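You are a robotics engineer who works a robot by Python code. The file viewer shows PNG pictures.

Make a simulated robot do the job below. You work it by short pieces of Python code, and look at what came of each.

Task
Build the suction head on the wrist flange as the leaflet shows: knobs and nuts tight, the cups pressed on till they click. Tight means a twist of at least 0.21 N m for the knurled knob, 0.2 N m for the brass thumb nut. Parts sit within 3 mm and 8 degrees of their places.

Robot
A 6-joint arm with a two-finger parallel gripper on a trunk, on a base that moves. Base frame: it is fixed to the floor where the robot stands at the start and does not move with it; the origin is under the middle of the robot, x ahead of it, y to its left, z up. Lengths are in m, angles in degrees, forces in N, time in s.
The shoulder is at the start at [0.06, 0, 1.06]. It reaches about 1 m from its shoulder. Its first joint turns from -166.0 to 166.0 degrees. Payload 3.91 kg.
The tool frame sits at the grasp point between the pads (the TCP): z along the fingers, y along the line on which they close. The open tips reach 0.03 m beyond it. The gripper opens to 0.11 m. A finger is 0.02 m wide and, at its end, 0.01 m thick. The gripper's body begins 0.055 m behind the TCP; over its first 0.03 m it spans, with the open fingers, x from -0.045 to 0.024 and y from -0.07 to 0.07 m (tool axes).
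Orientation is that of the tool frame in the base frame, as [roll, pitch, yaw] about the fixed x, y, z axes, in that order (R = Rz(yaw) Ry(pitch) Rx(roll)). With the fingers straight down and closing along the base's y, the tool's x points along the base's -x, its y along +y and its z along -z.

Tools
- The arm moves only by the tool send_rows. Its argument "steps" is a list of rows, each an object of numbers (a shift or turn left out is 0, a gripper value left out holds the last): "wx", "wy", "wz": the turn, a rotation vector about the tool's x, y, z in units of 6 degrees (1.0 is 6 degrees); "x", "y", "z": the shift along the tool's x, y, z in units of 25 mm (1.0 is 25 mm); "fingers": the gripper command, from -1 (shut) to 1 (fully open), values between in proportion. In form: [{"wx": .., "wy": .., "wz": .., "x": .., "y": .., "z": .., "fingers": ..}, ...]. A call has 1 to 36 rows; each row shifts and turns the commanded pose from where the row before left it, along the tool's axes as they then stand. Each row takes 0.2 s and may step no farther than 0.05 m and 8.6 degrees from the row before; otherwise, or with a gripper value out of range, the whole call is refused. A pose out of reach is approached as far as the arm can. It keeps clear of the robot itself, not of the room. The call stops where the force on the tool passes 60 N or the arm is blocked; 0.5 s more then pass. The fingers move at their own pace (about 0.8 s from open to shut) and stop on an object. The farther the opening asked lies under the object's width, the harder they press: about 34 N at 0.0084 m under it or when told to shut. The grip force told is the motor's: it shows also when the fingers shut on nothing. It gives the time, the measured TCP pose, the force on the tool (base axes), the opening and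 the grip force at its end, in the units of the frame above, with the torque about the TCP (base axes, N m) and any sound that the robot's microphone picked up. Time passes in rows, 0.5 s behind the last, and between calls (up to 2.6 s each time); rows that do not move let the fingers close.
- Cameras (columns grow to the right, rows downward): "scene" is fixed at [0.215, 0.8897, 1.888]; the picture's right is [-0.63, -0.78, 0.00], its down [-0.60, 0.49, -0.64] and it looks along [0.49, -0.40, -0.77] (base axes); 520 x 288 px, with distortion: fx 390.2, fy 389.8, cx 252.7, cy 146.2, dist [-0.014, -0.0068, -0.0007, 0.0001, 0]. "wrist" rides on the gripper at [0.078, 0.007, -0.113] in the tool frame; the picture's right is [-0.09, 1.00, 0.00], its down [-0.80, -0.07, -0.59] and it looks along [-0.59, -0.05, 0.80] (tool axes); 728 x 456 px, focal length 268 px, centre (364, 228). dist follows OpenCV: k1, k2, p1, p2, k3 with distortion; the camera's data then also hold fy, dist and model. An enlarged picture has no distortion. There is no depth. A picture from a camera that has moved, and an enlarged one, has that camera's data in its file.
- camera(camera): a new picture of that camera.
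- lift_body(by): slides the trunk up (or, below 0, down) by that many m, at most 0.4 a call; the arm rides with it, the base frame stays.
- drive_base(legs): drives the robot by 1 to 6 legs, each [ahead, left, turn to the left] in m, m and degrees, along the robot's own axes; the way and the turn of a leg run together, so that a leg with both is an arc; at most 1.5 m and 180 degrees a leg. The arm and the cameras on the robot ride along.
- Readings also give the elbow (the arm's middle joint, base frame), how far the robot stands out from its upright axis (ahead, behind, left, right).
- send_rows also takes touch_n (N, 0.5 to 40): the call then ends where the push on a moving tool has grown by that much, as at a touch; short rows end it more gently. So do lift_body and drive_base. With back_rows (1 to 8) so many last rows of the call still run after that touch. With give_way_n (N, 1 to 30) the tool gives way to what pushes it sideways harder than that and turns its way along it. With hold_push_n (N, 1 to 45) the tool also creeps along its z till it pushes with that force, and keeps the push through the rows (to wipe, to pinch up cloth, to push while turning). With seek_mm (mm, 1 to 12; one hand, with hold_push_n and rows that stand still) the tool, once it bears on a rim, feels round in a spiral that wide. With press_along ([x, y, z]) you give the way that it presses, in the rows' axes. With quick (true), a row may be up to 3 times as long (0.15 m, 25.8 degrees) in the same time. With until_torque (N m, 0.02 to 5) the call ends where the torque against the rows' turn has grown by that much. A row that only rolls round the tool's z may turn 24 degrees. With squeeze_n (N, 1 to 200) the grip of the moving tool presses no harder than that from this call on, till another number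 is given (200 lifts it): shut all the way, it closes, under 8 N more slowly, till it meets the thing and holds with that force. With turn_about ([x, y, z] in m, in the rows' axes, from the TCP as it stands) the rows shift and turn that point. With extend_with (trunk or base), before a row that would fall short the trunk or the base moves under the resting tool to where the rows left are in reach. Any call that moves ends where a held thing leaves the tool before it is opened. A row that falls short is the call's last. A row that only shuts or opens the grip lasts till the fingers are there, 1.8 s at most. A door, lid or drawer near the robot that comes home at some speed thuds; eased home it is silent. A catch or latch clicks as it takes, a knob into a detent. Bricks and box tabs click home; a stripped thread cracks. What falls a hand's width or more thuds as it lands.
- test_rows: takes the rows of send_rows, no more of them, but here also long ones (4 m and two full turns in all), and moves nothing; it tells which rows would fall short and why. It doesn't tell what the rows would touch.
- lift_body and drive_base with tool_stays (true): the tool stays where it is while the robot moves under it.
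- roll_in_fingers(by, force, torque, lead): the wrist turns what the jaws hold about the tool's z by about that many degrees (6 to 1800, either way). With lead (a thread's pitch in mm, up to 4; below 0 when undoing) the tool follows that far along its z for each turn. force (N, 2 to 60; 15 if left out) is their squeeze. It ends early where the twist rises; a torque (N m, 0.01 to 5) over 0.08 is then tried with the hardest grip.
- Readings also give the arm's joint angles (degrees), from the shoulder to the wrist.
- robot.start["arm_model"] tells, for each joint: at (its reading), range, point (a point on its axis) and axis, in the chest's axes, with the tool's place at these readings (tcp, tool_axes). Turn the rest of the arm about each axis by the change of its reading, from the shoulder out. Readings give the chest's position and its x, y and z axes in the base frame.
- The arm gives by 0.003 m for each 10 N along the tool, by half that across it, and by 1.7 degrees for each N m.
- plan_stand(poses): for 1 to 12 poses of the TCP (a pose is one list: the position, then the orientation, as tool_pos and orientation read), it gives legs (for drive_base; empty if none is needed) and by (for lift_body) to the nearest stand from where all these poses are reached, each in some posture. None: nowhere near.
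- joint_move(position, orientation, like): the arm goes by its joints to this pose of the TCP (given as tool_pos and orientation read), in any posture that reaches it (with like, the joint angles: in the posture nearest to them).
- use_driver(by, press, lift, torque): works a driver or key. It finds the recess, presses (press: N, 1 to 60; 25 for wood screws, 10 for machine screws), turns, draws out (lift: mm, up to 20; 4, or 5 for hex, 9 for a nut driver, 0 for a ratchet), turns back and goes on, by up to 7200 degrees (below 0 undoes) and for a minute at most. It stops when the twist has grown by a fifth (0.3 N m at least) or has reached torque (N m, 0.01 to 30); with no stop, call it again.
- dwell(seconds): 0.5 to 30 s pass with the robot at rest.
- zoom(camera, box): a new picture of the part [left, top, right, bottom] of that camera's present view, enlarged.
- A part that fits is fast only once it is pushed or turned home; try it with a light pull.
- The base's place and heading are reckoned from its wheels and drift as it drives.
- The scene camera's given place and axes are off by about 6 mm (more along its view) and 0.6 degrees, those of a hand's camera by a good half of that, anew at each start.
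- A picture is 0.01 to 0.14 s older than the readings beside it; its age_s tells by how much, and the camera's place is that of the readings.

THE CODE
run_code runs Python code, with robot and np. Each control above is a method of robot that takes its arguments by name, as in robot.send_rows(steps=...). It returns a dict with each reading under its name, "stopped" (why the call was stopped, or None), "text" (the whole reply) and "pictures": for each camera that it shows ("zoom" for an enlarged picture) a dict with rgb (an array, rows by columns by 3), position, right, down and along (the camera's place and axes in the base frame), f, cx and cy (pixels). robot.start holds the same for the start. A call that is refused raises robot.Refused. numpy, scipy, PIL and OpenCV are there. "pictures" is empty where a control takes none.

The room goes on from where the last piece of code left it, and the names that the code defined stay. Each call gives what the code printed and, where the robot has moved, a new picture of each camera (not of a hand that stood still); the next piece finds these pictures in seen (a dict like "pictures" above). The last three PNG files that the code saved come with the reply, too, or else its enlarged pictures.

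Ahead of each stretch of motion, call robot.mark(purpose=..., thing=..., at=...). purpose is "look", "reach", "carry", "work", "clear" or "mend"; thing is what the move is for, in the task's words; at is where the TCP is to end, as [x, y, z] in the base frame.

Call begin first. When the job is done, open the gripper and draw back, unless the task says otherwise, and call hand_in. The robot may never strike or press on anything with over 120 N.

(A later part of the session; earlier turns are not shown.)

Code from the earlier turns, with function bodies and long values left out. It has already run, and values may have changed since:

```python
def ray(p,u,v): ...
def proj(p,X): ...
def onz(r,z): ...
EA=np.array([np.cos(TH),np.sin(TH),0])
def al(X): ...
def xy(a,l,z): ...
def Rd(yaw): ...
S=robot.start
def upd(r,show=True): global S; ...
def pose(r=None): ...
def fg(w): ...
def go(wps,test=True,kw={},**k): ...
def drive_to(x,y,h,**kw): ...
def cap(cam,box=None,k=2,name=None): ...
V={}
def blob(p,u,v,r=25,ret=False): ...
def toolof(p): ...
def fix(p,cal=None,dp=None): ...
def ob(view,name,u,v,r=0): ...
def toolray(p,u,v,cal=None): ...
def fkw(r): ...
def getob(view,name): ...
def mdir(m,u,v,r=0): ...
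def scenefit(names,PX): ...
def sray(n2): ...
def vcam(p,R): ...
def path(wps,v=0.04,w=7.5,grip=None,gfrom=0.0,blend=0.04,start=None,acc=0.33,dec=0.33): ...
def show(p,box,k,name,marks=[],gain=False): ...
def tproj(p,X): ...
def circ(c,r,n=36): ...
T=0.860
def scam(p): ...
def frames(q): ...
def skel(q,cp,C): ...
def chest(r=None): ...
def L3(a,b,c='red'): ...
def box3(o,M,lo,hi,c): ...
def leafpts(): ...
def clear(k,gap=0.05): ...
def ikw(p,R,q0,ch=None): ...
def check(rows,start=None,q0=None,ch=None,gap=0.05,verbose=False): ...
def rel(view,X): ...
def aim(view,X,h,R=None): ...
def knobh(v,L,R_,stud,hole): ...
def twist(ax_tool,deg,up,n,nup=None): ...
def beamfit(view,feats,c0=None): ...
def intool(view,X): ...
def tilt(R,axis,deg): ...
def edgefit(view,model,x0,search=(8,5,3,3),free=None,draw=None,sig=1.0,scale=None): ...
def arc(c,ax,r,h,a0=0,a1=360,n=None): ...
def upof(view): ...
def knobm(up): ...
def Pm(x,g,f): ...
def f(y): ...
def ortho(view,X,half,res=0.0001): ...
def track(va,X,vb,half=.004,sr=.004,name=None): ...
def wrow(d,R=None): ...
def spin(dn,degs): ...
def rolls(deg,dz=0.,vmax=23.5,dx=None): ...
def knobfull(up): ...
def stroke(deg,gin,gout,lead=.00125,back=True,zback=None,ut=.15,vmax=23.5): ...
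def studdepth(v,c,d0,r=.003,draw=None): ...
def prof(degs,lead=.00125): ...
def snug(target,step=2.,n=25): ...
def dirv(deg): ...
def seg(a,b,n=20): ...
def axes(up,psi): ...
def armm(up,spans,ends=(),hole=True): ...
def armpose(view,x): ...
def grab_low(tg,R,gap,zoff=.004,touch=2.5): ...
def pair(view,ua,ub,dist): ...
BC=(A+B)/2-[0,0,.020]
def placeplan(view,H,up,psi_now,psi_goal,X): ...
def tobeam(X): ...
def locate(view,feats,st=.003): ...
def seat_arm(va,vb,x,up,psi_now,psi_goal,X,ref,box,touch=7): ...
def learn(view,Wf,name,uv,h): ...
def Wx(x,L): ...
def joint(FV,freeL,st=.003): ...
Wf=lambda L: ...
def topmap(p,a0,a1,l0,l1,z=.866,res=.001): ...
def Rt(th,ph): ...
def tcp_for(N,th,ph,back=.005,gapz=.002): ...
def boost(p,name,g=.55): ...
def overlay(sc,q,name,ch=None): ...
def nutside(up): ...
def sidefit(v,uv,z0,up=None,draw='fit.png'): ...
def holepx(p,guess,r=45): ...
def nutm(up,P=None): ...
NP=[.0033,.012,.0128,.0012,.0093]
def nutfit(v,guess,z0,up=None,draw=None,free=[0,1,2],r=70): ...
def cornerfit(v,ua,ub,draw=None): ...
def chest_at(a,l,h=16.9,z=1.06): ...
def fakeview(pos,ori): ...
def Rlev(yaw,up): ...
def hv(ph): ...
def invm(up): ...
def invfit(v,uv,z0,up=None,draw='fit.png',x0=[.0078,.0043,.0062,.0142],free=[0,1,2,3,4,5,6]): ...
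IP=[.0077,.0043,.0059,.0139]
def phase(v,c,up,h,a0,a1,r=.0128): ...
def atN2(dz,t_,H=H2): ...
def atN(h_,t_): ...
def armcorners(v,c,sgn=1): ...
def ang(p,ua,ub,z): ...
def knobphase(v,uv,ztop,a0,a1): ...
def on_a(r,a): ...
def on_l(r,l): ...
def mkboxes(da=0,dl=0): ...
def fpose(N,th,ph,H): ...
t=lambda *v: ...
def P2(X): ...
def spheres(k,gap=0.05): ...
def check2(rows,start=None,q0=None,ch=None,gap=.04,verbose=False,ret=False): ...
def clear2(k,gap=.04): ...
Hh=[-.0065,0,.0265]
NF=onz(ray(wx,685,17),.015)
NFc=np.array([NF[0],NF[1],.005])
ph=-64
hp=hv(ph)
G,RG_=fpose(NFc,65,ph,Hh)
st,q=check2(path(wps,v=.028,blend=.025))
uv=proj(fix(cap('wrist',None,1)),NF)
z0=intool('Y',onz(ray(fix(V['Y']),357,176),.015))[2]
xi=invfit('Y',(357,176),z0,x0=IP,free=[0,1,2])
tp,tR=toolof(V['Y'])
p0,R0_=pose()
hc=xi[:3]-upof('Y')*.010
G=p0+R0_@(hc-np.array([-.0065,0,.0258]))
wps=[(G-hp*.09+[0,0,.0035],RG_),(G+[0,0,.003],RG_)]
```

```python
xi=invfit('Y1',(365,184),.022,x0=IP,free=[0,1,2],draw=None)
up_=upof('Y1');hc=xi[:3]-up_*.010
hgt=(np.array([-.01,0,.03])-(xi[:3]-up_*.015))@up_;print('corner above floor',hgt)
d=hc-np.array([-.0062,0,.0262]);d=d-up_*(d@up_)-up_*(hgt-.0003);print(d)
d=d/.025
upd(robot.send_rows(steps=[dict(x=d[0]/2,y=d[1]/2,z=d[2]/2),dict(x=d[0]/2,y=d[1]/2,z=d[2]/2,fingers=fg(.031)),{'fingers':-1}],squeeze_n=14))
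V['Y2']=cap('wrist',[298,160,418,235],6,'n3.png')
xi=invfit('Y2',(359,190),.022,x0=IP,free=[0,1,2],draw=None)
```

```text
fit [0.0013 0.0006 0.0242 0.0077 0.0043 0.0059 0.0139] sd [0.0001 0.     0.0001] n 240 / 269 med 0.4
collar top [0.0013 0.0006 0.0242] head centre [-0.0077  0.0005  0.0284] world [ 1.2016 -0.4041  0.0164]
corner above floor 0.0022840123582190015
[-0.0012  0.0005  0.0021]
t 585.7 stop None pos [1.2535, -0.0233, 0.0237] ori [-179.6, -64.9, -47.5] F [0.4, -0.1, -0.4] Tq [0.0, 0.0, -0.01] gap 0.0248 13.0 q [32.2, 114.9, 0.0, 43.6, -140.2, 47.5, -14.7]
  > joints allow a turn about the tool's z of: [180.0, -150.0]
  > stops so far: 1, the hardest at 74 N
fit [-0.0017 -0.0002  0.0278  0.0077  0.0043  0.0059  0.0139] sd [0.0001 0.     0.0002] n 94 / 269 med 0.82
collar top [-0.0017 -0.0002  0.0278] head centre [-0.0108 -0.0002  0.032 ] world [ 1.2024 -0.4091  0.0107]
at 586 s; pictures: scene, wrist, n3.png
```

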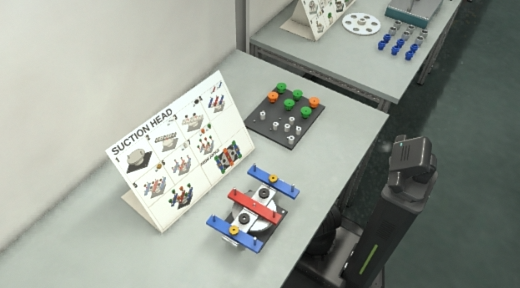

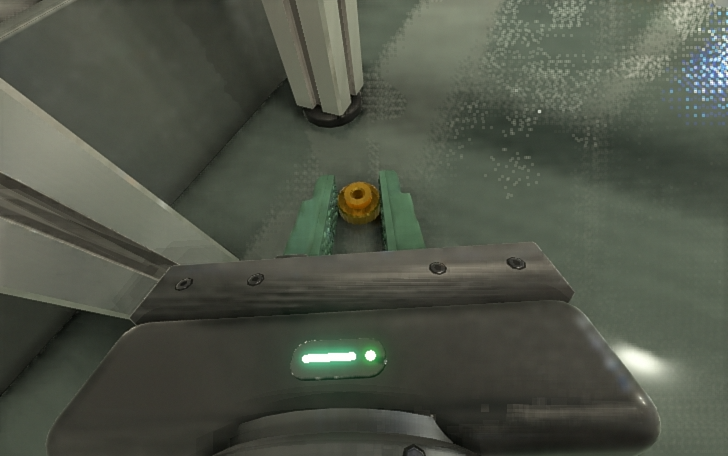

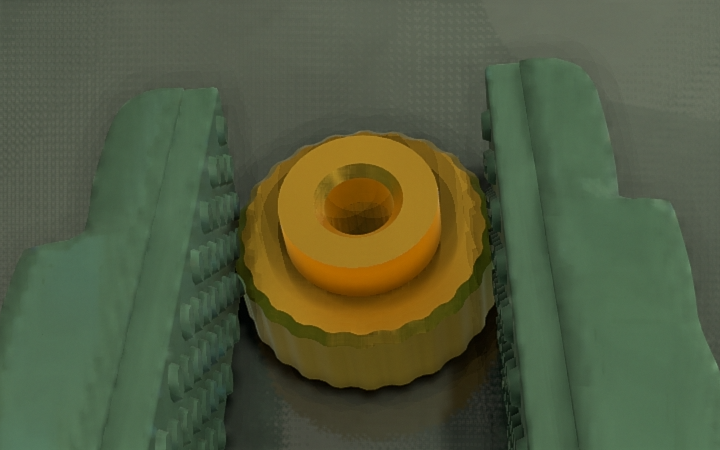

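```python
xi=invfit('Y2',(359,199),.021,x0=IP,free=[0,1,2],draw=None)
upI=upof('Y2');Hc=xi[:3]-upI*.010
p0,R0_=pose();N0=p0+R0_@Hc;print(al(N0))
FN=xy(1.15,-.03,N0[2]+.005)
robot.mark(purpose='mend',thing='brass thumb nut: out from under the rail',at=[float(v) for v in fpose(FN,65,-90,Hc)[0]])
wps=[(p0-hp*.004+[0,0,.002],None),(p0-hp*.10+[0,0,.0025],None)]
check2(path(wps,v=.010,blend=.003))
r=go(wps,v=.010,blend=.003,kw=dict(touch_n=8))
if not r['stopped']:
    wps=[(p0-hp*.16+[0,0,.005],None),fpose(FN,65,-90,Hc)]
    check2(path(wps,v=.022,blend=.03));r=go(wps,v=.022,blend=.03)
V['Y3']=cap('wrist',[298,160,418,235],6,'n3.png')
xi=invfit('Y3',(359,199),.021,x0=IP,free=[0,1,2],draw=None)
```

```text
fit [0.0015 0.     0.021  0.0077 0.0043 0.0059 0.0139] sd [0.0001 0.     0.0001] n 222 / 269 med 0.36
collar top [0.0015 0.     0.021 ] head centre [-0.0076  0.      0.0253] world [ 1.2001 -0.4049  0.0165]
[ 1.2012 -0.4044  0.0061]
rows 13 [(0.007, 'rail:cam'), (0.009, 'floor:body'), (0.023, 'BR:body'), (0.026, 'BR:finger')] ik 0.0 dq 1.8 q [  26.  112.    0.   60. -139.   59.   -5.] min q5 48.0 max q6 -5.0 max q1 115.0
t 590.4 stop None pos [1.1845, 0.0509, 0.0262] ori [-179.5, -64.9, -47.6] F [-0.4, 0.1, -0.7] Tq [-0.01, 0.02, -0.02] gap 0.0248 13.4 q [25.5, 111.9, 0.0, 60.4, -139.3, 59.1, -5.2]
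  > joints allow a turn about the tool's z of: [170.0, -160.0]
  > stops so far: 1, the hardest at 74 N
rows 16 [(0.011, 'floor:body'), (0.042, 'floor:wrist'), (0.056, 'BR:finger'), (0.057, 'floor:fore')] ik 0.0 dq 7.2 q [-20. 114.   0.  47. -64.  72. -19.] min q5 60.0 max q6 -0.0 max q1 114.0
t 593.9 stop None pos [1.1026, 0.3241, 0.0252] ori [179.7, -65.1, -72.7] F [0.4, 0.5, -0.6] Tq [0.02, 0.03, 0.02] gap 0.0248 12.5 q [-19.5, 114.8, 0.0, 46.2, -64.0, 72.4, -18.8]
  > joints allow a turn about the tool's z of: [190.0, -150.0]
  > stops so far: 1, the hardest at 74 N
fit [ 0.0015 -0.      0.021   0.0077  0.0043  0.0059  0.0139] sd [0.0001 0.     0.0001] n 242 / 269 med 0.28
collar top [ 0.0015 -0.      0.021 ] head centre [-0.0075 -0.      0.0253] world [ 1.15   -0.0305  0.0183]
at 594 s; pictures: scene, wrist, n3.png
```

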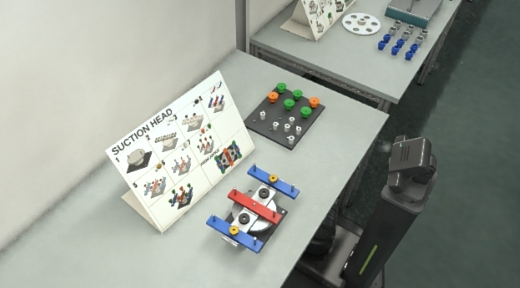

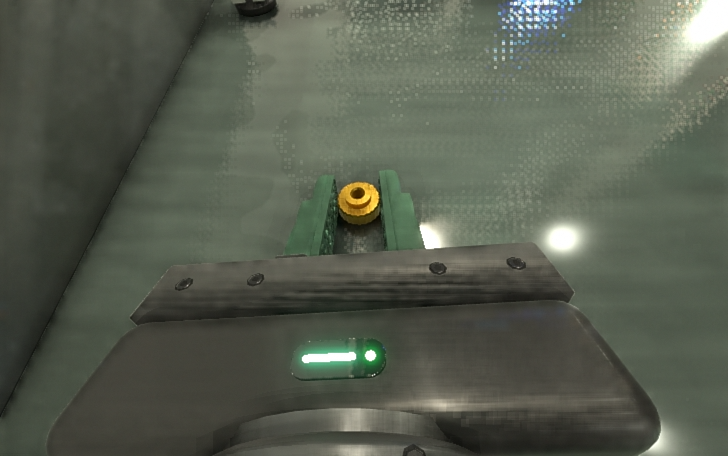

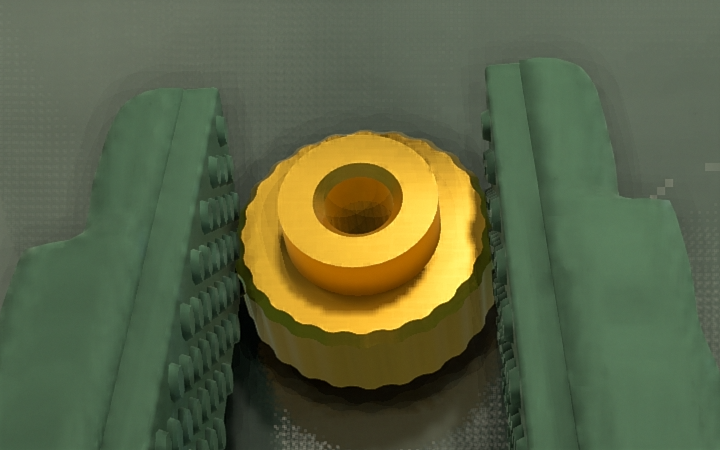

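```python
p0,R0_=pose();N0=p0+R0_@Hc;ph=-90
def atN(h_,t_,da=0): return fpose(np.array([N0[0],N0[1],h_])+EA*da,t_,ph,Hc)
w2=[atN(h_,t_,da) for t_,h_,da in ((45,.017,.008),(15,.021,.02),(-8,.021,.025),(-25,.0165,.025))]
st,q=check2(path(w2,v=.02,w=5.5,blend=.003),gap=.025)
robot.mark(purpose='mend',thing='upturned brass thumb nut: first quarter turn',at=[float(v) for v in w2[-1][0]])
go(w2,v=.02,w=5.5,blend=.003)
r=upd(robot.send_rows(steps=[wrow([0,0,-.0012])]*6,touch_n=4))
print('nut axis in world',al(pose()[1]@upI),'centre',al(pose()[0]+pose()[1]@Hc))
V['Y4']=cap('wrist',[298,160,418,235],6,'n3.png')
```

```text
rows 20 [(0.012, 'floor:body'), (0.043, 'floor:wrist'), (0.059, 'floor:fore'), (0.068, 'wall:wrist')] ik 0.0 dq 15.5 q [  11.   99.    0.   47.   36.   45. -129.] min q5 22.0 max q6 -18.0 max q1 114.0
t 598.4 stop None pos [1.1395, 0.2957, 0.0388] ori [-179.9, 24.8, -73.3] F [-0.1, 0.9, -0.3] Tq [-0.05, 0.03, 0.03] gap 0.0248 12.8 q [10.7, 98.4, 0.0, 47.4, 35.8, 45.0, -129.0]
  > joints allow a turn about the tool's z of: [300.0, -40.0]
  > stops so far: 1, the hardest at 74 N
t 599.8 stop None pos [1.1393, 0.2955, 0.0309] ori [-179.9, 24.8, -73.3] F [-0.2, -0.3, 1.3] Tq [0.04, 0.03, 0.01] gap 0.0248 12.5 q [10.8, 99.2, 0.0, 46.5, 35.7, 45.1, -129.0]
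  > joints allow a turn about the tool's z of: [300.0, -40.0]
  > stops so far: 1, the hardest at 74 N
nut axis in world [-0.0021 -1.      0.0062] centre [ 1.1761 -0.031   0.0112]
at 600 s; pictures: scene, wrist, n3.png
```

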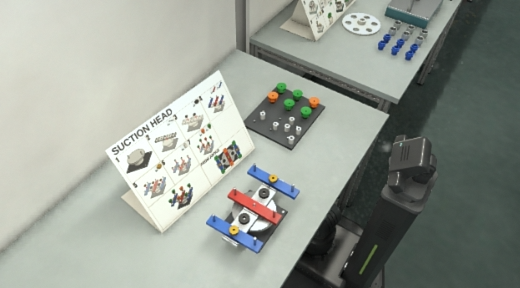

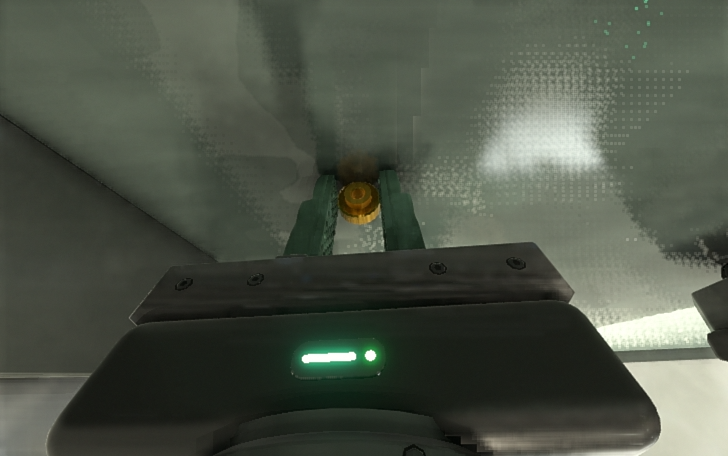

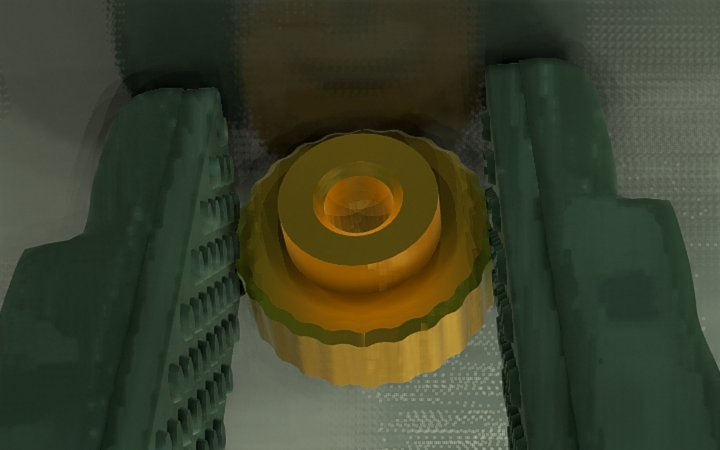

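```python
p0,R1=pose();N0=p0+R1@Hc;N0[2]=.012
H2=np.array([0,0,.0245])
w2=[fpose(N0+[0,0,dz],t_,ph,H2) for t_,dz in ((-12,.006),(15,.007),(40,.006),(58,.004))]
st,q=check2(path(w2,v=.02,w=5.5,blend=.003),gap=.046)
robot.mark(purpose='mend',thing='brass thumb nut on its rim: second quarter turn',at=[float(v) for v in w2[-1][0]])
upd(robot.send_rows(steps=[{'fingers':fg(.046)}]),False)
go(w2,v=.02,w=5.5,blend=.003)
V['Y5']=cap('wrist',[298,160,418,235],6,'n3.png')
```

```text
rows 18 [(0.023, 'floor:body'), (0.059, 'floor:wrist'), (0.068, 'wall:wrist'), (0.071, 'wall:fore')] ik 0.0 dq 14.9 q [-18. 112.   0.  46. -62.  67. -23.] min q5 23.0 max q6 -23.0 max q1 112.0
t 604.5 stop None pos [1.1278, 0.331, 0.0286] ori [-179.9, -58.0, -73.3] F [0.4, -0.3, 0.0] Tq [-0.02, -0.01, 0.0] gap 0.0458 0.2 q [-17.7, 112.1, 0.0, 46.0, -62.0, 66.5, -22.6]
  > joints allow a turn about the tool's z of: [190.0, -150.0]
  > stops so far: 1, the hardest at 74 N
at 604 s; pictures: scene, wrist, n3.png
```

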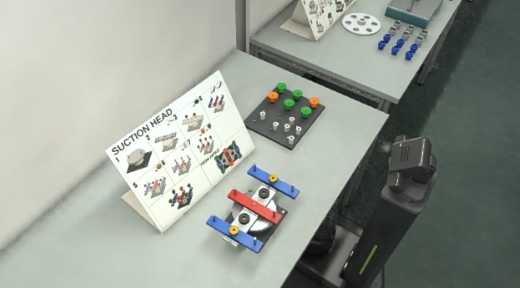

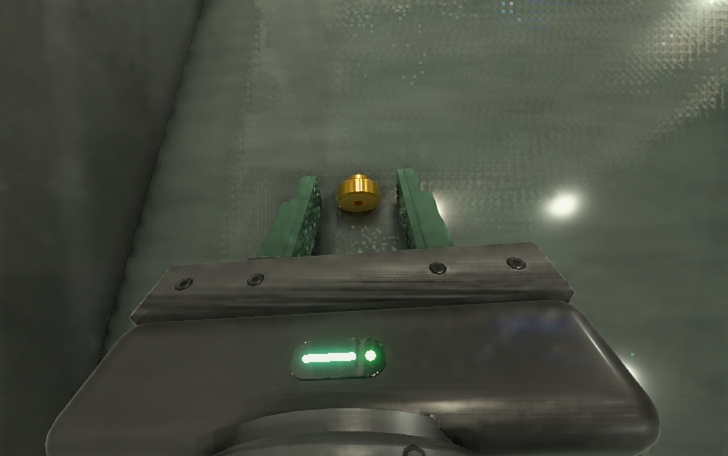

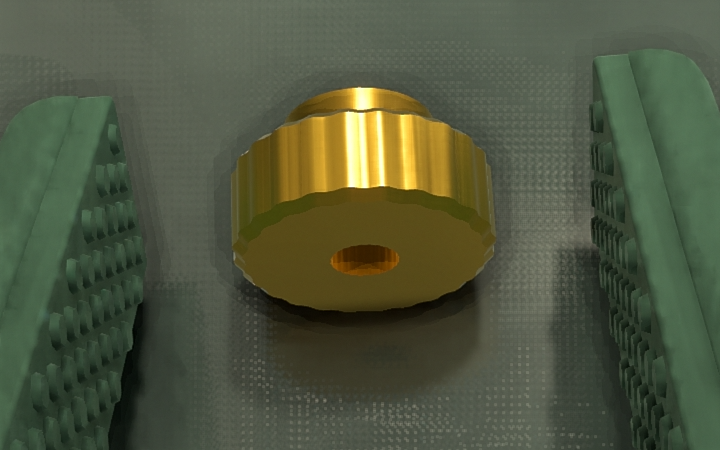

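```python
upR=toolof(V['Y5'])[1].T@(-hv(ph))
o,d=toolray(V['Y5'],365,260);c0=o+d*(.022-o[2])/d[2]
x=edgefit('Y5',nutm(upR),[*c0,0,0,*NP],search=(10,6,4,3,2),free=[0,1,2,4])
hc=x[:3]-upR*.005;print('head centre',hc)
d=(hc-np.array([-.0005,0,.0252]))/.025
assert np.abs(d).max()<.3
upd(robot.send_rows(steps=[dict(x=d[0]*.5,y=d[1]*.6,z=d[2]*.5,fingers=fg(.036)),dict(x=d[0]*.5,y=d[1]*.4,z=d[2]*.5,fingers=fg(.031)),{'fingers':-1}],squeeze_n=14))
V['Y6']=cap('wrist',[298,160,418,235],6,'n3.png')
uv=holepx(V['Y6'],(362,245),45);print(uv)
o,d=toolray(V['Y6'],*uv);c0=o+d*(.0205-o[2])/d[2]
upR=toolof(V['Y6'])[1].T@(-hv(ph))
x=edgefit('Y6',nutm(upR),[*c0,0,0,*NP],search=(10,6,4,3,2),free=[0,1,2],draw='fit.png')
Hc=x[:3]-upR*.005;print('head centre',Hc)
```

```text
fit [-0.0072 -0.0002  0.0244  0.     -0.0013  0.0033  0.012   0.0128  0.0012  0.0093] sd [0.0001 0.     0.0002 0.0026] n 181 / 212 med 0.47
head centre [-0.0046 -0.0002  0.0286]
t 606.3 stop None pos [1.1287, 0.3307, 0.0246] ori [-179.9, -58.5, -73.5] F [-0.1, -0.1, 2.2] Tq [-0.06, 0.01, 0.0] gap 0.0245 13.5 q [-17.7, 113.2, 0.0, 44.4, -61.8, 67.3, -23.0]
  > joints allow a turn about the tool's z of: [190.0, -150.0]
  > stops so far: 1, the hardest at 74 N
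[360.6306 234.9733]
fit [-0.0034 -0.0001  0.0215  0.      0.      0.0033  0.012   0.0128  0.0012  0.0093] sd [0.0001 0.     0.0002] n 173 / 212 med 0.49
head centre [-0.0007 -0.0001  0.0258]
at 606 s; pictures: scene, wrist, n3.png, fit.png
```

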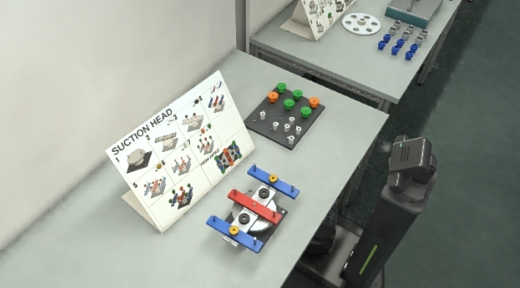

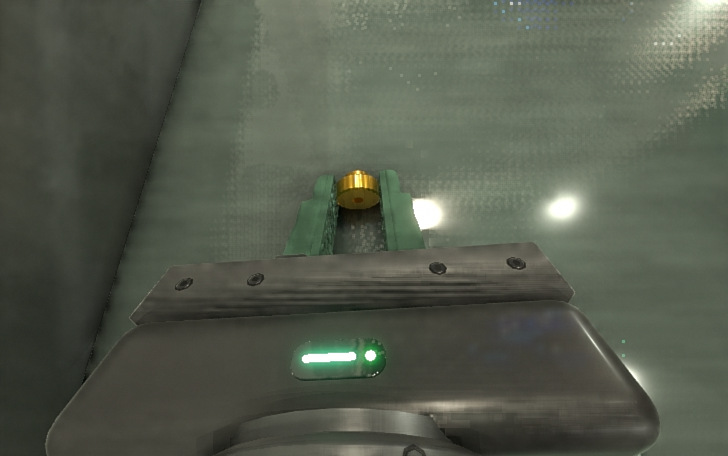

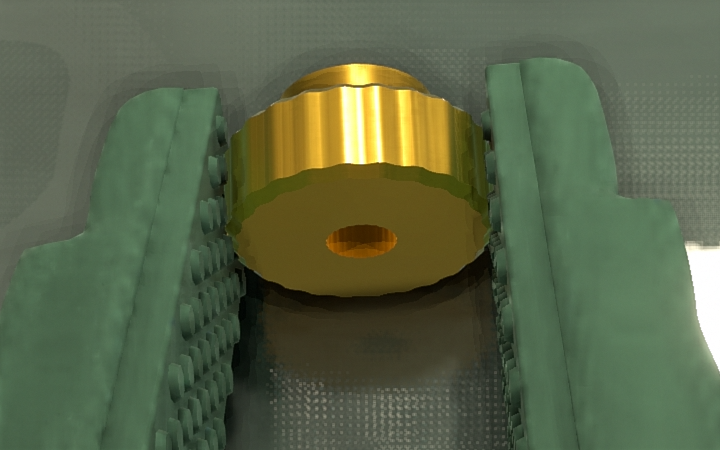

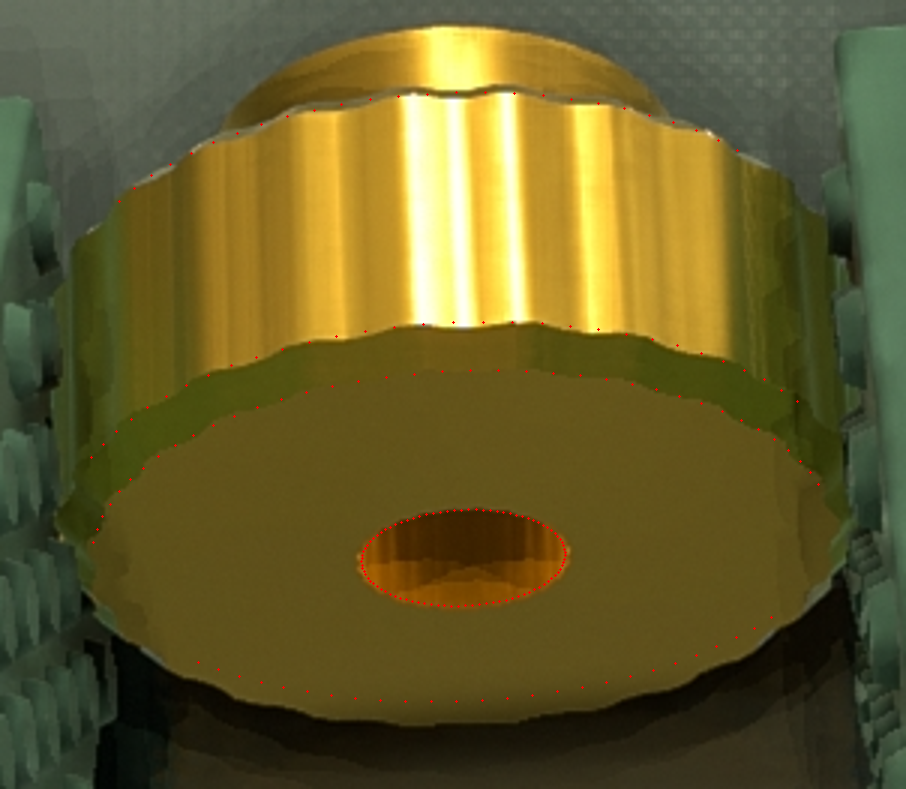

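```python
p0,R1=pose();N0=p0+R1@Hc
def atN(h_,t_): return fpose(np.array([N0[0],N0[1],h_]),t_,ph,Hc)
w2=[atN(h_,t_) for t_,h_ in ((44,.019),(15,.021),(-10,.020),(-31.6,.013))]
st,q=check2(path(w2,v=.02,w=5.5,blend=.003),gap=.025)
go(w2,v=.02,w=5.5,blend=.003)
r=upd(robot.send_rows(steps=[wrow([0,0,-.0012])]*5,touch_n=4))
cen=pose()[0]+pose()[1]@Hc
print('nut axis in world',al(pose()[1]@upR),'centre',al(cen))
assert S['finger_force']>8 and cen[2]<.0115
N0=cen;upd(robot.send_rows(steps=[{'fingers':fg(.040)}]),False)
H2=np.array([0,0,.0255])
w2=[fpose(N0+[0,0,.005],-18,ph,H2),fpose(N0+[0,0,.0015],0,ph,H2)]
robot.mark(purpose='reach',thing='brass thumb nut, upright grip',at=[float(N0[0]),float(N0[1]),.032])
go(w2,v=.02,w=5.5,blend=.003)
V['Z']=cap('wrist',[298,150,418,225],6,'n3.png')
xn=nutfit('Z',(355,280),.022,draw='fit.png')
```

```text
rows 20 [(0.021, 'floor:body'), (0.057, 'floor:wrist'), (0.062, 'wall:wrist'), (0.065, 'wall:fore')] ik 0.0 dq 14.5 q [  13.  101.    0.   43.   40.   52. -133.] min q5 23.0 max q6 -23.0 max q1 112.0
t 610.8 stop None pos [1.1395, 0.2974, 0.033] ori [179.9, 32.2, -72.8] F [-0.3, 0.6, -0.9] Tq [0.02, 0.01, 0.0] gap 0.0245 13.5 q [13.1, 101.0, 0.0, 42.6, 40.5, 52.5, -133.6]
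  > joints allow a turn about the tool's z of: [300.0, -30.0]
  > stops so far: 1, the hardest at 74 N
t 612.2 stop stopped in row 5: the force on the tool changed by as much as was asked; the commanded pose now lies on the row's line, as far along as the tool got pos [1.1386, 0.2971, 0.0304] ori [179.9, 32.2, -72.8] F [0.5, -0.7, -1.4] Tq [0.0, -0.03, 0.0] gap 0.0245 13.7 q [13.1, 101.3, 0.0, 42.4, 40.4, 52.4, -133.5]
  > joints allow a turn about the tool's z of: [300.0, -30.0]
  > stops so far: 1, the hardest at 74 N
  > stopped in row 5: the force on the tool changed by as much as was asked; the commanded pose now lies on the row's line, as far along as the tool got
nut axis in world [-0.0023 -0.0109  0.9999] centre [ 1.1758 -0.0324  0.009 ]
t 615.1 stop None pos [1.1359, 0.3116, 0.0371] ori [-179.6, 0.1, -73.1] F [0.6, -0.4, 0.0] Tq [-0.01, 0.03, -0.01] gap 0.0399 0.1 q [-1.1, 96.1, 0.0, 58.7, -0.1, 24.7, -89.1]
  > joints allow a turn about the tool's z of: [260.0, -80.0]
  > stops so far: 1, the hardest at 74 N
fit [0.0066 0.0016 0.0189 0.     0.     0.0033 0.012  0.0128 0.0012 0.0093] sd [0.0001 0.     0.0003] n 51 / 212 med 0.7
nut top in tool [0.0066 0.0016 0.0189] world [ 1.176  -0.0397  0.0169]
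at 615 s; pictures: scene, wrist, n3.png, fit.png
```

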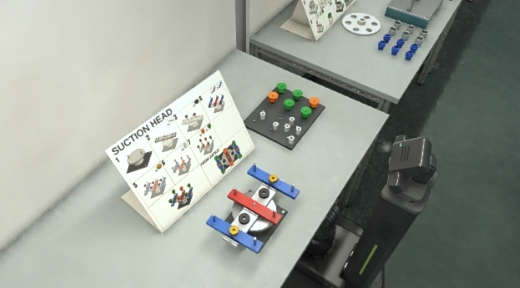

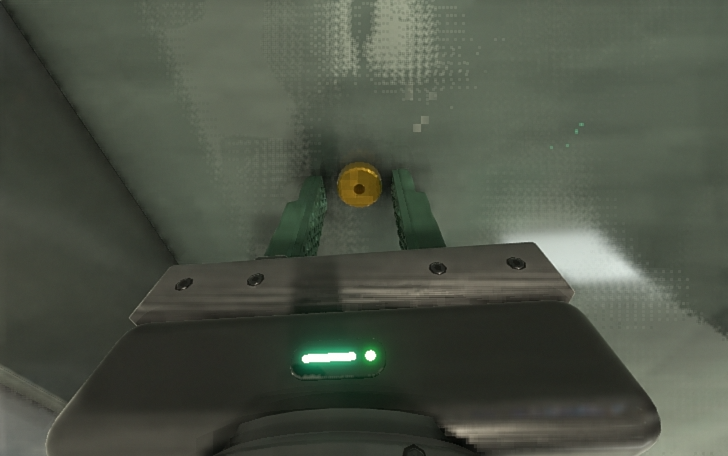

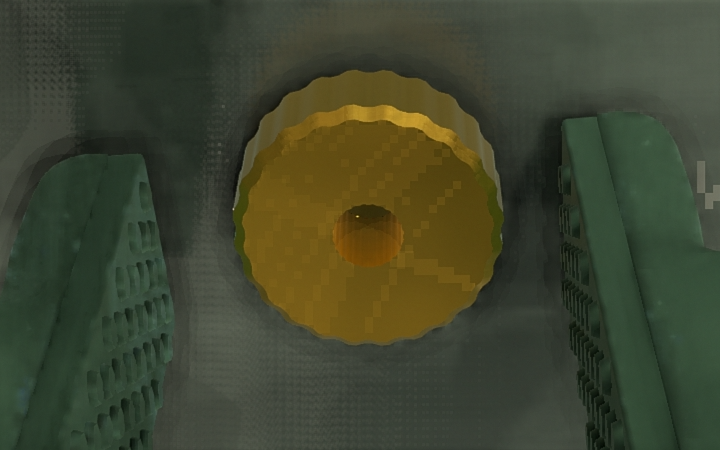

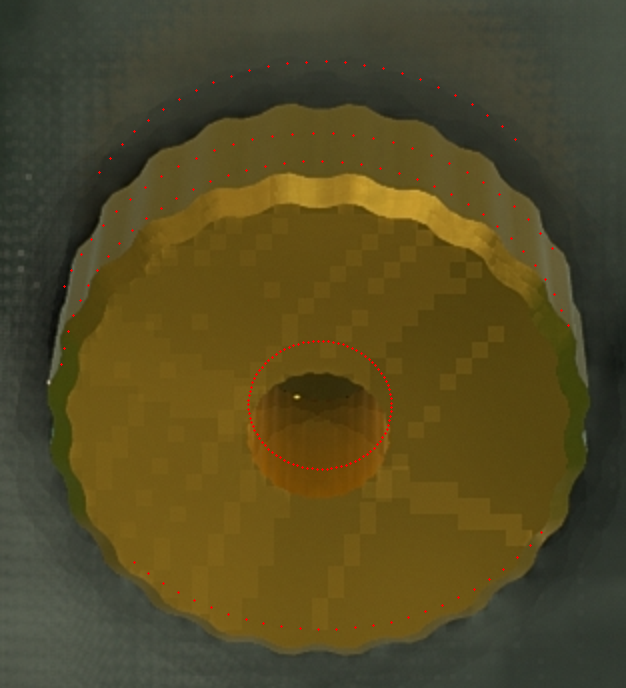

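```python
def nutfit2(v,uv,z0,draw=None,free=[0,1,2]):
    o,d=toolray(V[v],*uv);c0=o+d*(z0-o[2])/d[2]
    x=edgefit(v,nutm(upof(v)),[*c0,0,0,*NP],search=(8,5,3,2),free=free,draw=draw)
    tp,tR=toolof(V[v]);print('nut top in tool',x[:3],'world',al(tp+tR@x[:3]));return x
xn=nutfit2('Z',(368,236),.022)
d=(xn[:3]-np.array([0,0,.0172]))/.025;print(d*.025)
assert np.abs(d).max()<.3
upd(robot.send_rows(steps=[dict(x=d[0]*.6,y=d[1]*.6,z=d[2]*.4,fingers=fg(.034)),dict(x=d[0]*.4,y=d[1]*.4,z=d[2]*.6,fingers=fg(.031)),{'fingers':-1}],squeeze_n=20))
V['Z1']=cap('wrist',[298,150,418,225],6,'n3.png')
xn=nutfit2('Z1',(358,290),.0175)
```

```text
fit [0.0028 0.0012 0.0231 0.     0.     0.0033 0.012  0.0128 0.0012 0.0093] sd [0.0001 0.     0.0002] n 174 / 212 med 0.67
nut top in tool [0.0028 0.0012 0.0231] world [ 1.1764 -0.0359  0.0127]
[0.0028 0.0012 0.0059]
t 616.4 stop None pos [1.1345, 0.3072, 0.0312] ori [-179.9, 0.0, -73.2] F [-0.8, 0.1, 0.6] Tq [-0.01, -0.02, 0.01] gap 0.0248 19.0 q [-0.8, 96.8, 0.0, 58.0, -0.1, 24.9, -89.4]
  > joints allow a turn about the tool's z of: [260.0, -80.0]
  > stops so far: 1, the hardest at 74 N
fit [0.0039 0.0006 0.01   0.     0.     0.0033 0.012  0.0128 0.0012 0.0093] sd [0.0001 0.     0.0002] n 66 / 212 med 0.59
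nut top in tool [0.0039 0.0006 0.01  ] world [ 1.1745 -0.0404  0.0202]
at 616 s; pictures: scene, wrist, n3.png
```

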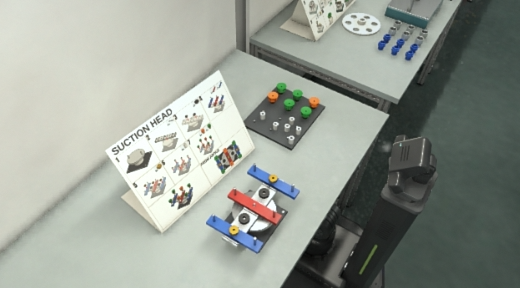

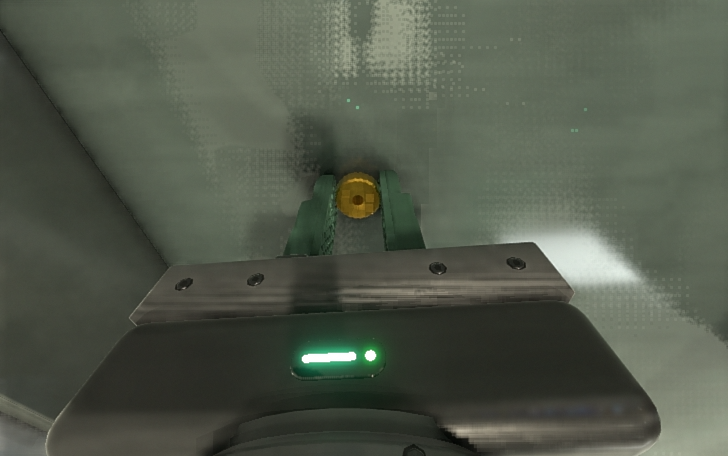

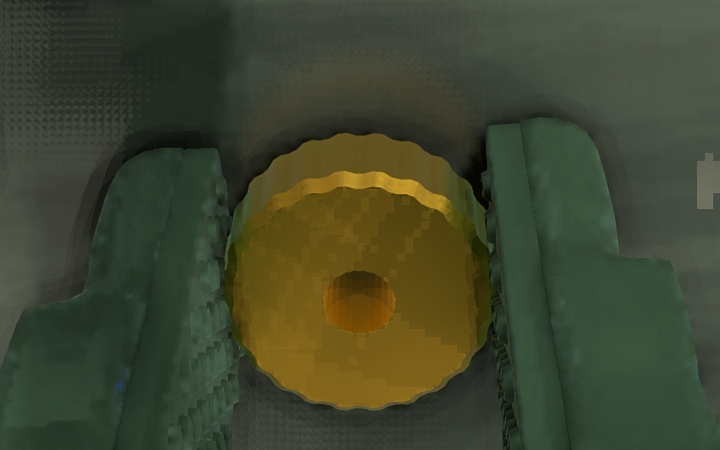

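```python
xn=nutfit2('Z1',(359,302),.017)
p0,R0_=pose()
robot.mark(purpose='carry',thing='brass thumb nut from the floor to the middle stud',at=[float(BC[0]),float(BC[1]),.978])
wps=[(p0+[0,0,.09],None)]
check2(path(wps,v=.014,acc=.25));r=go(wps,v=.014,acc=.25)
V['Z2']=cap('wrist',[298,150,418,225],6,'n3.png')
xn=nutfit2('Z2',(359,302),.017);print(al(S['elbow']))
```

```text
fit [-0.0006  0.0001  0.0165  0.      0.      0.0033  0.012   0.0128  0.0012  0.0093] sd [0.0001 0.     0.0002] n 169 / 212 med 0.71
nut top in tool [-0.0006  0.0001  0.0165] world [ 1.175  -0.0359  0.0137]
rows 10 [(0.059, 'top:upper'), (0.064, 'top:elbow'), (0.086, 'floor:body'), (0.093, 'wall:body')] ik 0.0 dq 1.7 q [ -1.  85.   0.  68.   0.  26. -90.] min q5 25.0 max q6 -90.0 max q1 97.0
t 618.9 stop None pos [1.1339, 0.3079, 0.1209] ori [-179.8, 0.0, -73.2] F [-0.2, 0.0, -0.5] Tq [0.05, -0.01, 0.0] gap 0.0247 18.7 q [-0.8, 85.2, 0.0, 68.4, -0.1, 26.2, -89.4]
  > joints allow a turn about the tool's z of: [260.0, -80.0]
  > stops so far: 1, the hardest at 74 N
fit [-0.0008  0.      0.017   0.      0.      0.0033  0.012   0.0128  0.0012  0.0093] sd [0.0001 0.     0.0001] n 175 / 212 med 0.65
nut top in tool [-0.0008  0.      0.017 ] world [ 1.1746 -0.0358  0.102 ]
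[1.0588 0.028  0.6699]
at 619 s; pictures: scene, wrist, n3.png
```

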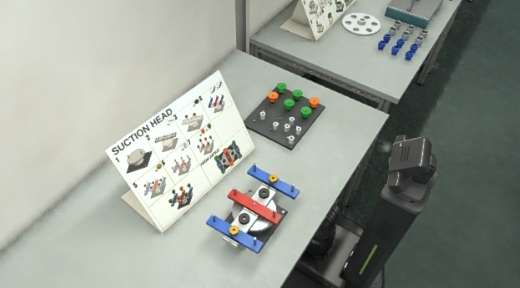

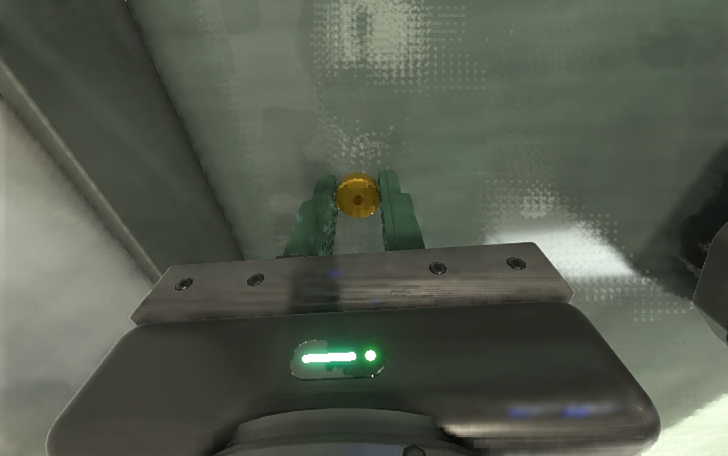

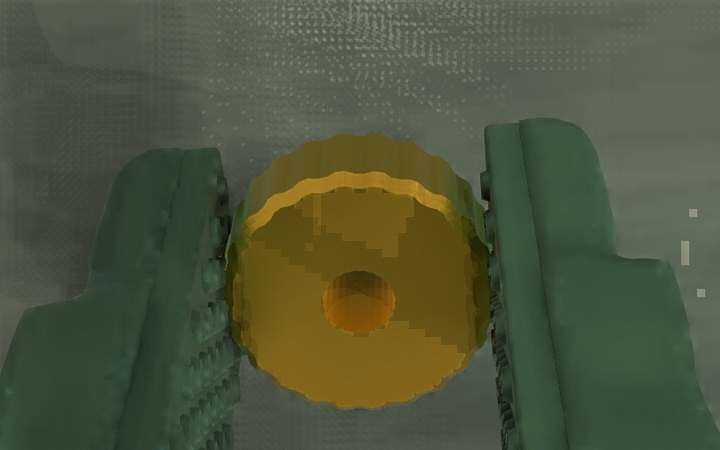

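```python
Bt=xy(-.085,.03,0)
r=drive_to(Bt[0],Bt[1],16.6)
print(al(chest()[0]),al(pose()[0]),al(S['elbow']))
assert not r['stopped'] and al(pose()[0])[0]<.525 and S['finger_force']>12
r=upd(robot.lift_body(by=.4),False);assert not r['stopped']
r=upd(robot.lift_body(by=.075));assert not r['stopped']
cb=al(chest()[0]);print(cb)
wps=[(xy(cb[0]+.415,cb[1]+.27,1.05),Rd(287))]
st,q=check2(path(wps,v=.032,acc=.22),gap=.025)
r=go(wps,v=.032,acc=.22)
V['Z3']=cap('wrist',[298,150,418,225],6,'n3.png')
```

```text
t 622.5 stop None pos [0.5043, 0.1161, 0.1191] ori [-179.9, 0.0, -73.2] F [0.1, 0.6, -0.6] Tq [0.01, 0.01, 0.05] gap 0.0247 18.5 q [-0.8, 85.2, 0.0, 68.3, -0.1, 26.2, -89.4]
  > stops so far: 1, the hardest at 74 N
[-0.0912, -0.0014, 16.9] [-0.0875, -0.0015, 0.5861]
[-0.0842  0.024   0.5861] [ 0.5163 -0.0355  0.1191] [0.3994 0.0275 0.6715]
t 629.7 stop None pos [0.506, 0.1156, 0.5949] ori [-179.8, 0.0, -73.2] F [0.4, 0.5, -0.9] Tq [-0.02, -0.05, -0.01] gap 0.0247 18.4 q [-0.8, 85.3, 0.0, 68.2, -0.1, 26.2, -89.4]
  > stops so far: 1, the hardest at 74 N
[-0.084   0.0257  1.061 ]
rows 22 [(0.034, 'top:wrist'), (0.038, 'top:fore'), (0.048, 'top:body'), (0.087, 'top:cam')] ik 0.0 dq 3.8 q [-46.  26.   0.  92.  -0.  62. -44.] min q5 25.0 max q6 -44.0 max q1 85.0
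t 635.0 stop None pos [0.2285, 0.3781, 1.05] ori [-179.8, -0.1, -73.2] F [0.6, 0.1, -0.8] Tq [0.03, -0.02, -0.05] gap 0.0247 18.3 q [-46.2, 26.2, 0.0, 91.8, -0.2, 61.9, -44.0]
  > joints allow a turn about the tool's z of: [210.0, -120.0]
  > stops so far: 1, the hardest at 74 N
at 635 s; pictures: scene, wrist, n3.png
```

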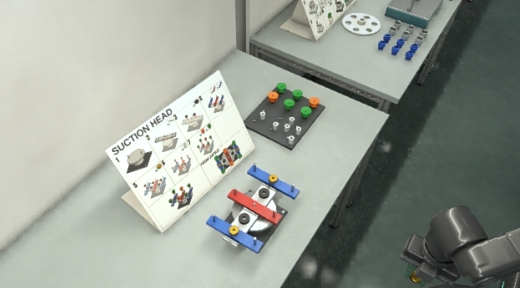

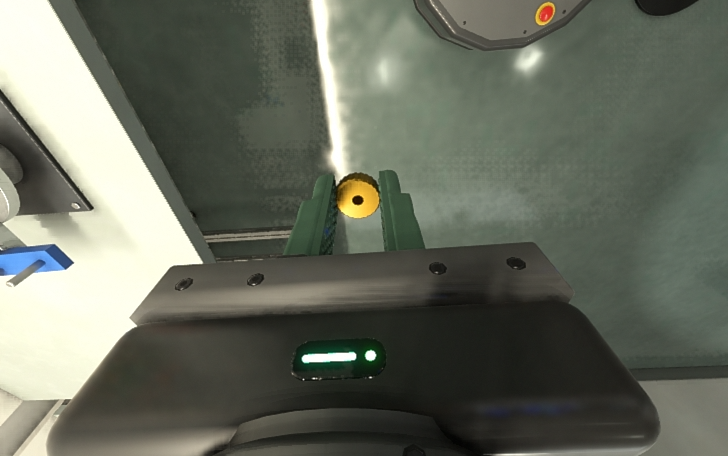

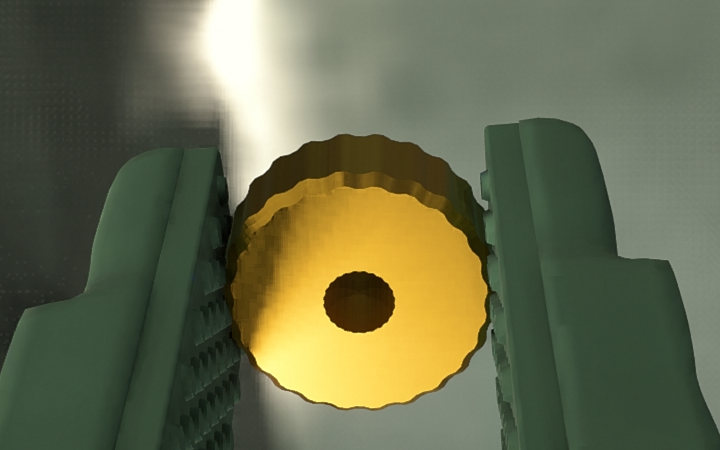

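```python
wz=fix(cap('wrist',None,1))
pin=onz(ray(wz,9.5,283),.978);print('pin',al(pin),'edge',al(onz(ray(wz,52,0),T)),al(onz(ray(wz,203,262),T)))
dr=al(pin)-np.array([.6985,.4076,.978]);print('drift',dr)
p0,_=pose();want=xy(.7634+dr[0],.3076+dr[1],0)
d=(want-p0)[:2];x0,y0,h0=S['robot x, y, heading'];print(al(np.r_[d,0]))
r=drive_to(x0+d[0],y0+d[1],h0)
print(al(chest()[0]),al(pose()[0]))
V['M']=cap('wrist',[298,110,418,235],6,'a.png');V['Mw']=cap('wrist',[200,60,520,260],3,'aw.png')
```

```text
pin [0.7008 0.396  0.978 ] edge [0.5883 0.1749 0.86  ] [0.5964 0.4887 0.86  ]
drift [ 0.0023 -0.0116  0.    ]
[0.4372 0.0006 0.    ]
t 637.7 stop None pos [0.6405, 0.4999, 1.0519] ori [-179.8, -0.1, -73.3] F [0.5, 0.4, -0.8] Tq [-0.03, 0.0, 0.02] gap 0.0247 19.0 q [-46.3, 26.1, 0.0, 91.9, -0.2, 61.9, -43.9]
  > stops so far: 1, the hardest at 74 N
[0.3204, 0.1222, 16.2] [0.3228, 0.1227, 1.0615]
[0.3445 0.0236 1.0615] [0.7582 0.2921 1.0519]
at 638 s; pictures: scene, wrist, a.png, aw.png
```

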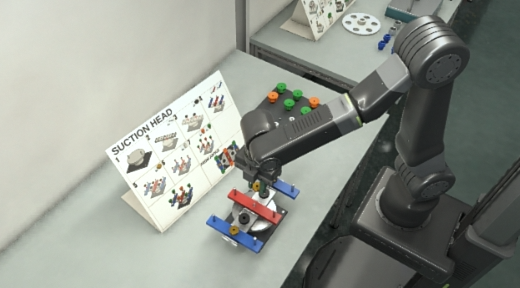

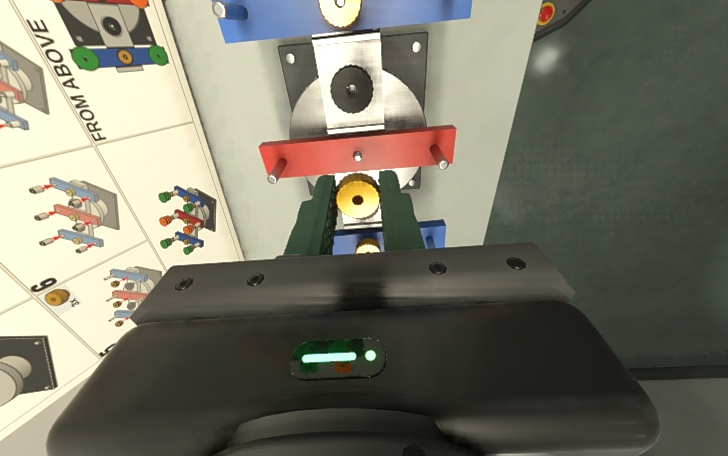

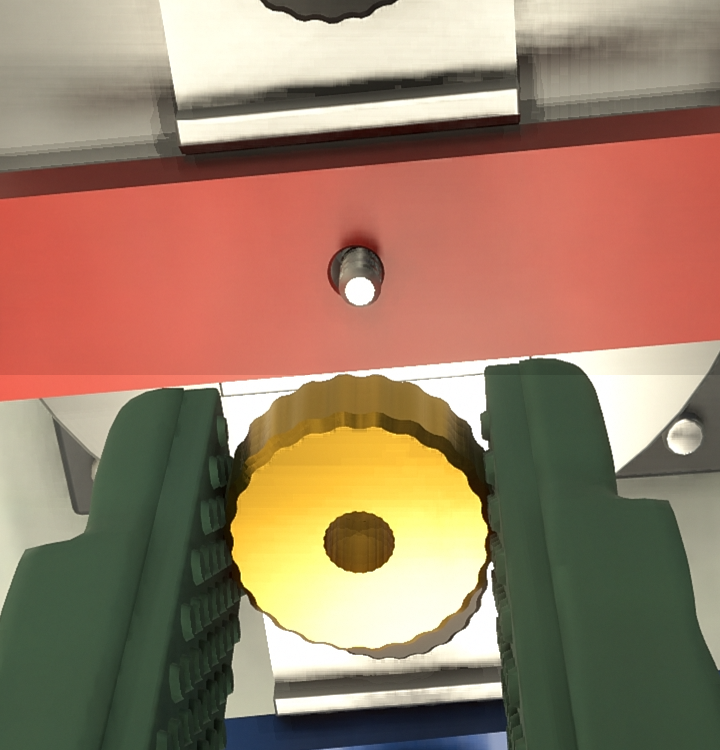

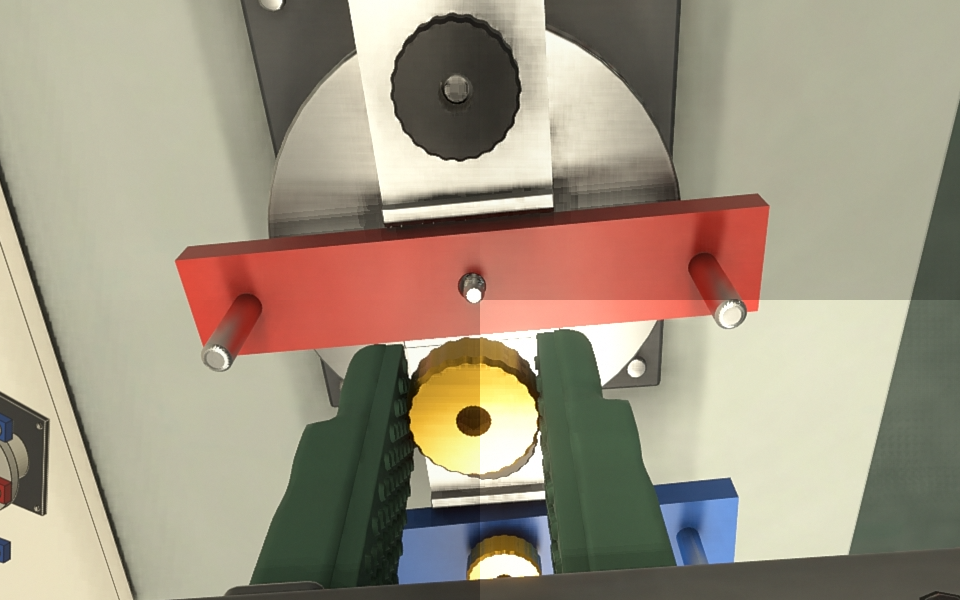

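```python
xn=nutfit2('M',(359,542),.017)
uvS=blob(V['M'],360,291,r=20);print(uvS)
c_a=cornerfit('Mw',(175,261),(769,206),'fit.png')
Xs=onz(ray(fix(V['M']),*uvS),c_a[2]+.008);print('stud',al(Xs),intool('M',Xs),'stud-centre',al(Xs-c_a))
HB=xn[:3]+[0,0,.015];Rg=Rd(287)
tgt=aim('M',Xs+[0,0,.0035],HB,Rg);print(tgt-pose()[0])
assert np.abs((tgt-pose()[0])[:2]).max()<.02
go([(tgt+[0,0,.02],Rg),(tgt,None)],v=.016,blend=.008)
V['M1w']=cap('wrist',[170,90,550,260],3,'aw.png');V['M1']=cap('wrist',[298,150,418,225],6)
xn=nutfit2('M1',(359,302),.017)
```

```text
fit [-0.0009 -0.      0.0171  0.      0.      0.0033  0.012   0.0128  0.0012  0.0093] sd [0.0001 0.     0.0001] n 193 / 212 med 0.62
nut top in tool [-0.0009 -0.      0.0171] world [0.7596 0.2913 1.0336]
(359.32287788391113, 290.54368782043457)
fit [-0.0097 -0.0029  0.1076  0.0006] sd [0. 0. 0. 0.] n 70 / 70 med 0.25
stud [0.7621 0.2997 0.951 ] [-0.0094 -0.0021  0.0996] stud-centre [-0.0008 -0.0003  0.008 ]
[-0.      0.0087 -0.064 ]
t 639.5 stop None pos [0.6387, 0.5082, 0.986] ori [-179.9, -0.1, -73.3] F [-0.1, -0.1, -0.4] Tq [0.0, -0.03, -0.02] gap 0.0247 18.8 q [-47.0, 32.6, 0.0, 94.9, -0.2, 52.4, -43.1]
  > joints allow a turn about the tool's z of: [210.0, -120.0]
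  > stops so far: 1, the hardest at 74 N
fit [-0.0008 -0.      0.017   0.      0.      0.0033  0.012   0.0128  0.0012  0.0093] sd [0.0001 0.     0.0001] n 189 / 212 med 0.5
nut top in tool [-0.0008 -0.      0.017 ] world [0.76   0.3007 0.9678]
at 639 s; pictures: scene, wrist, fit.png, aw.png
```

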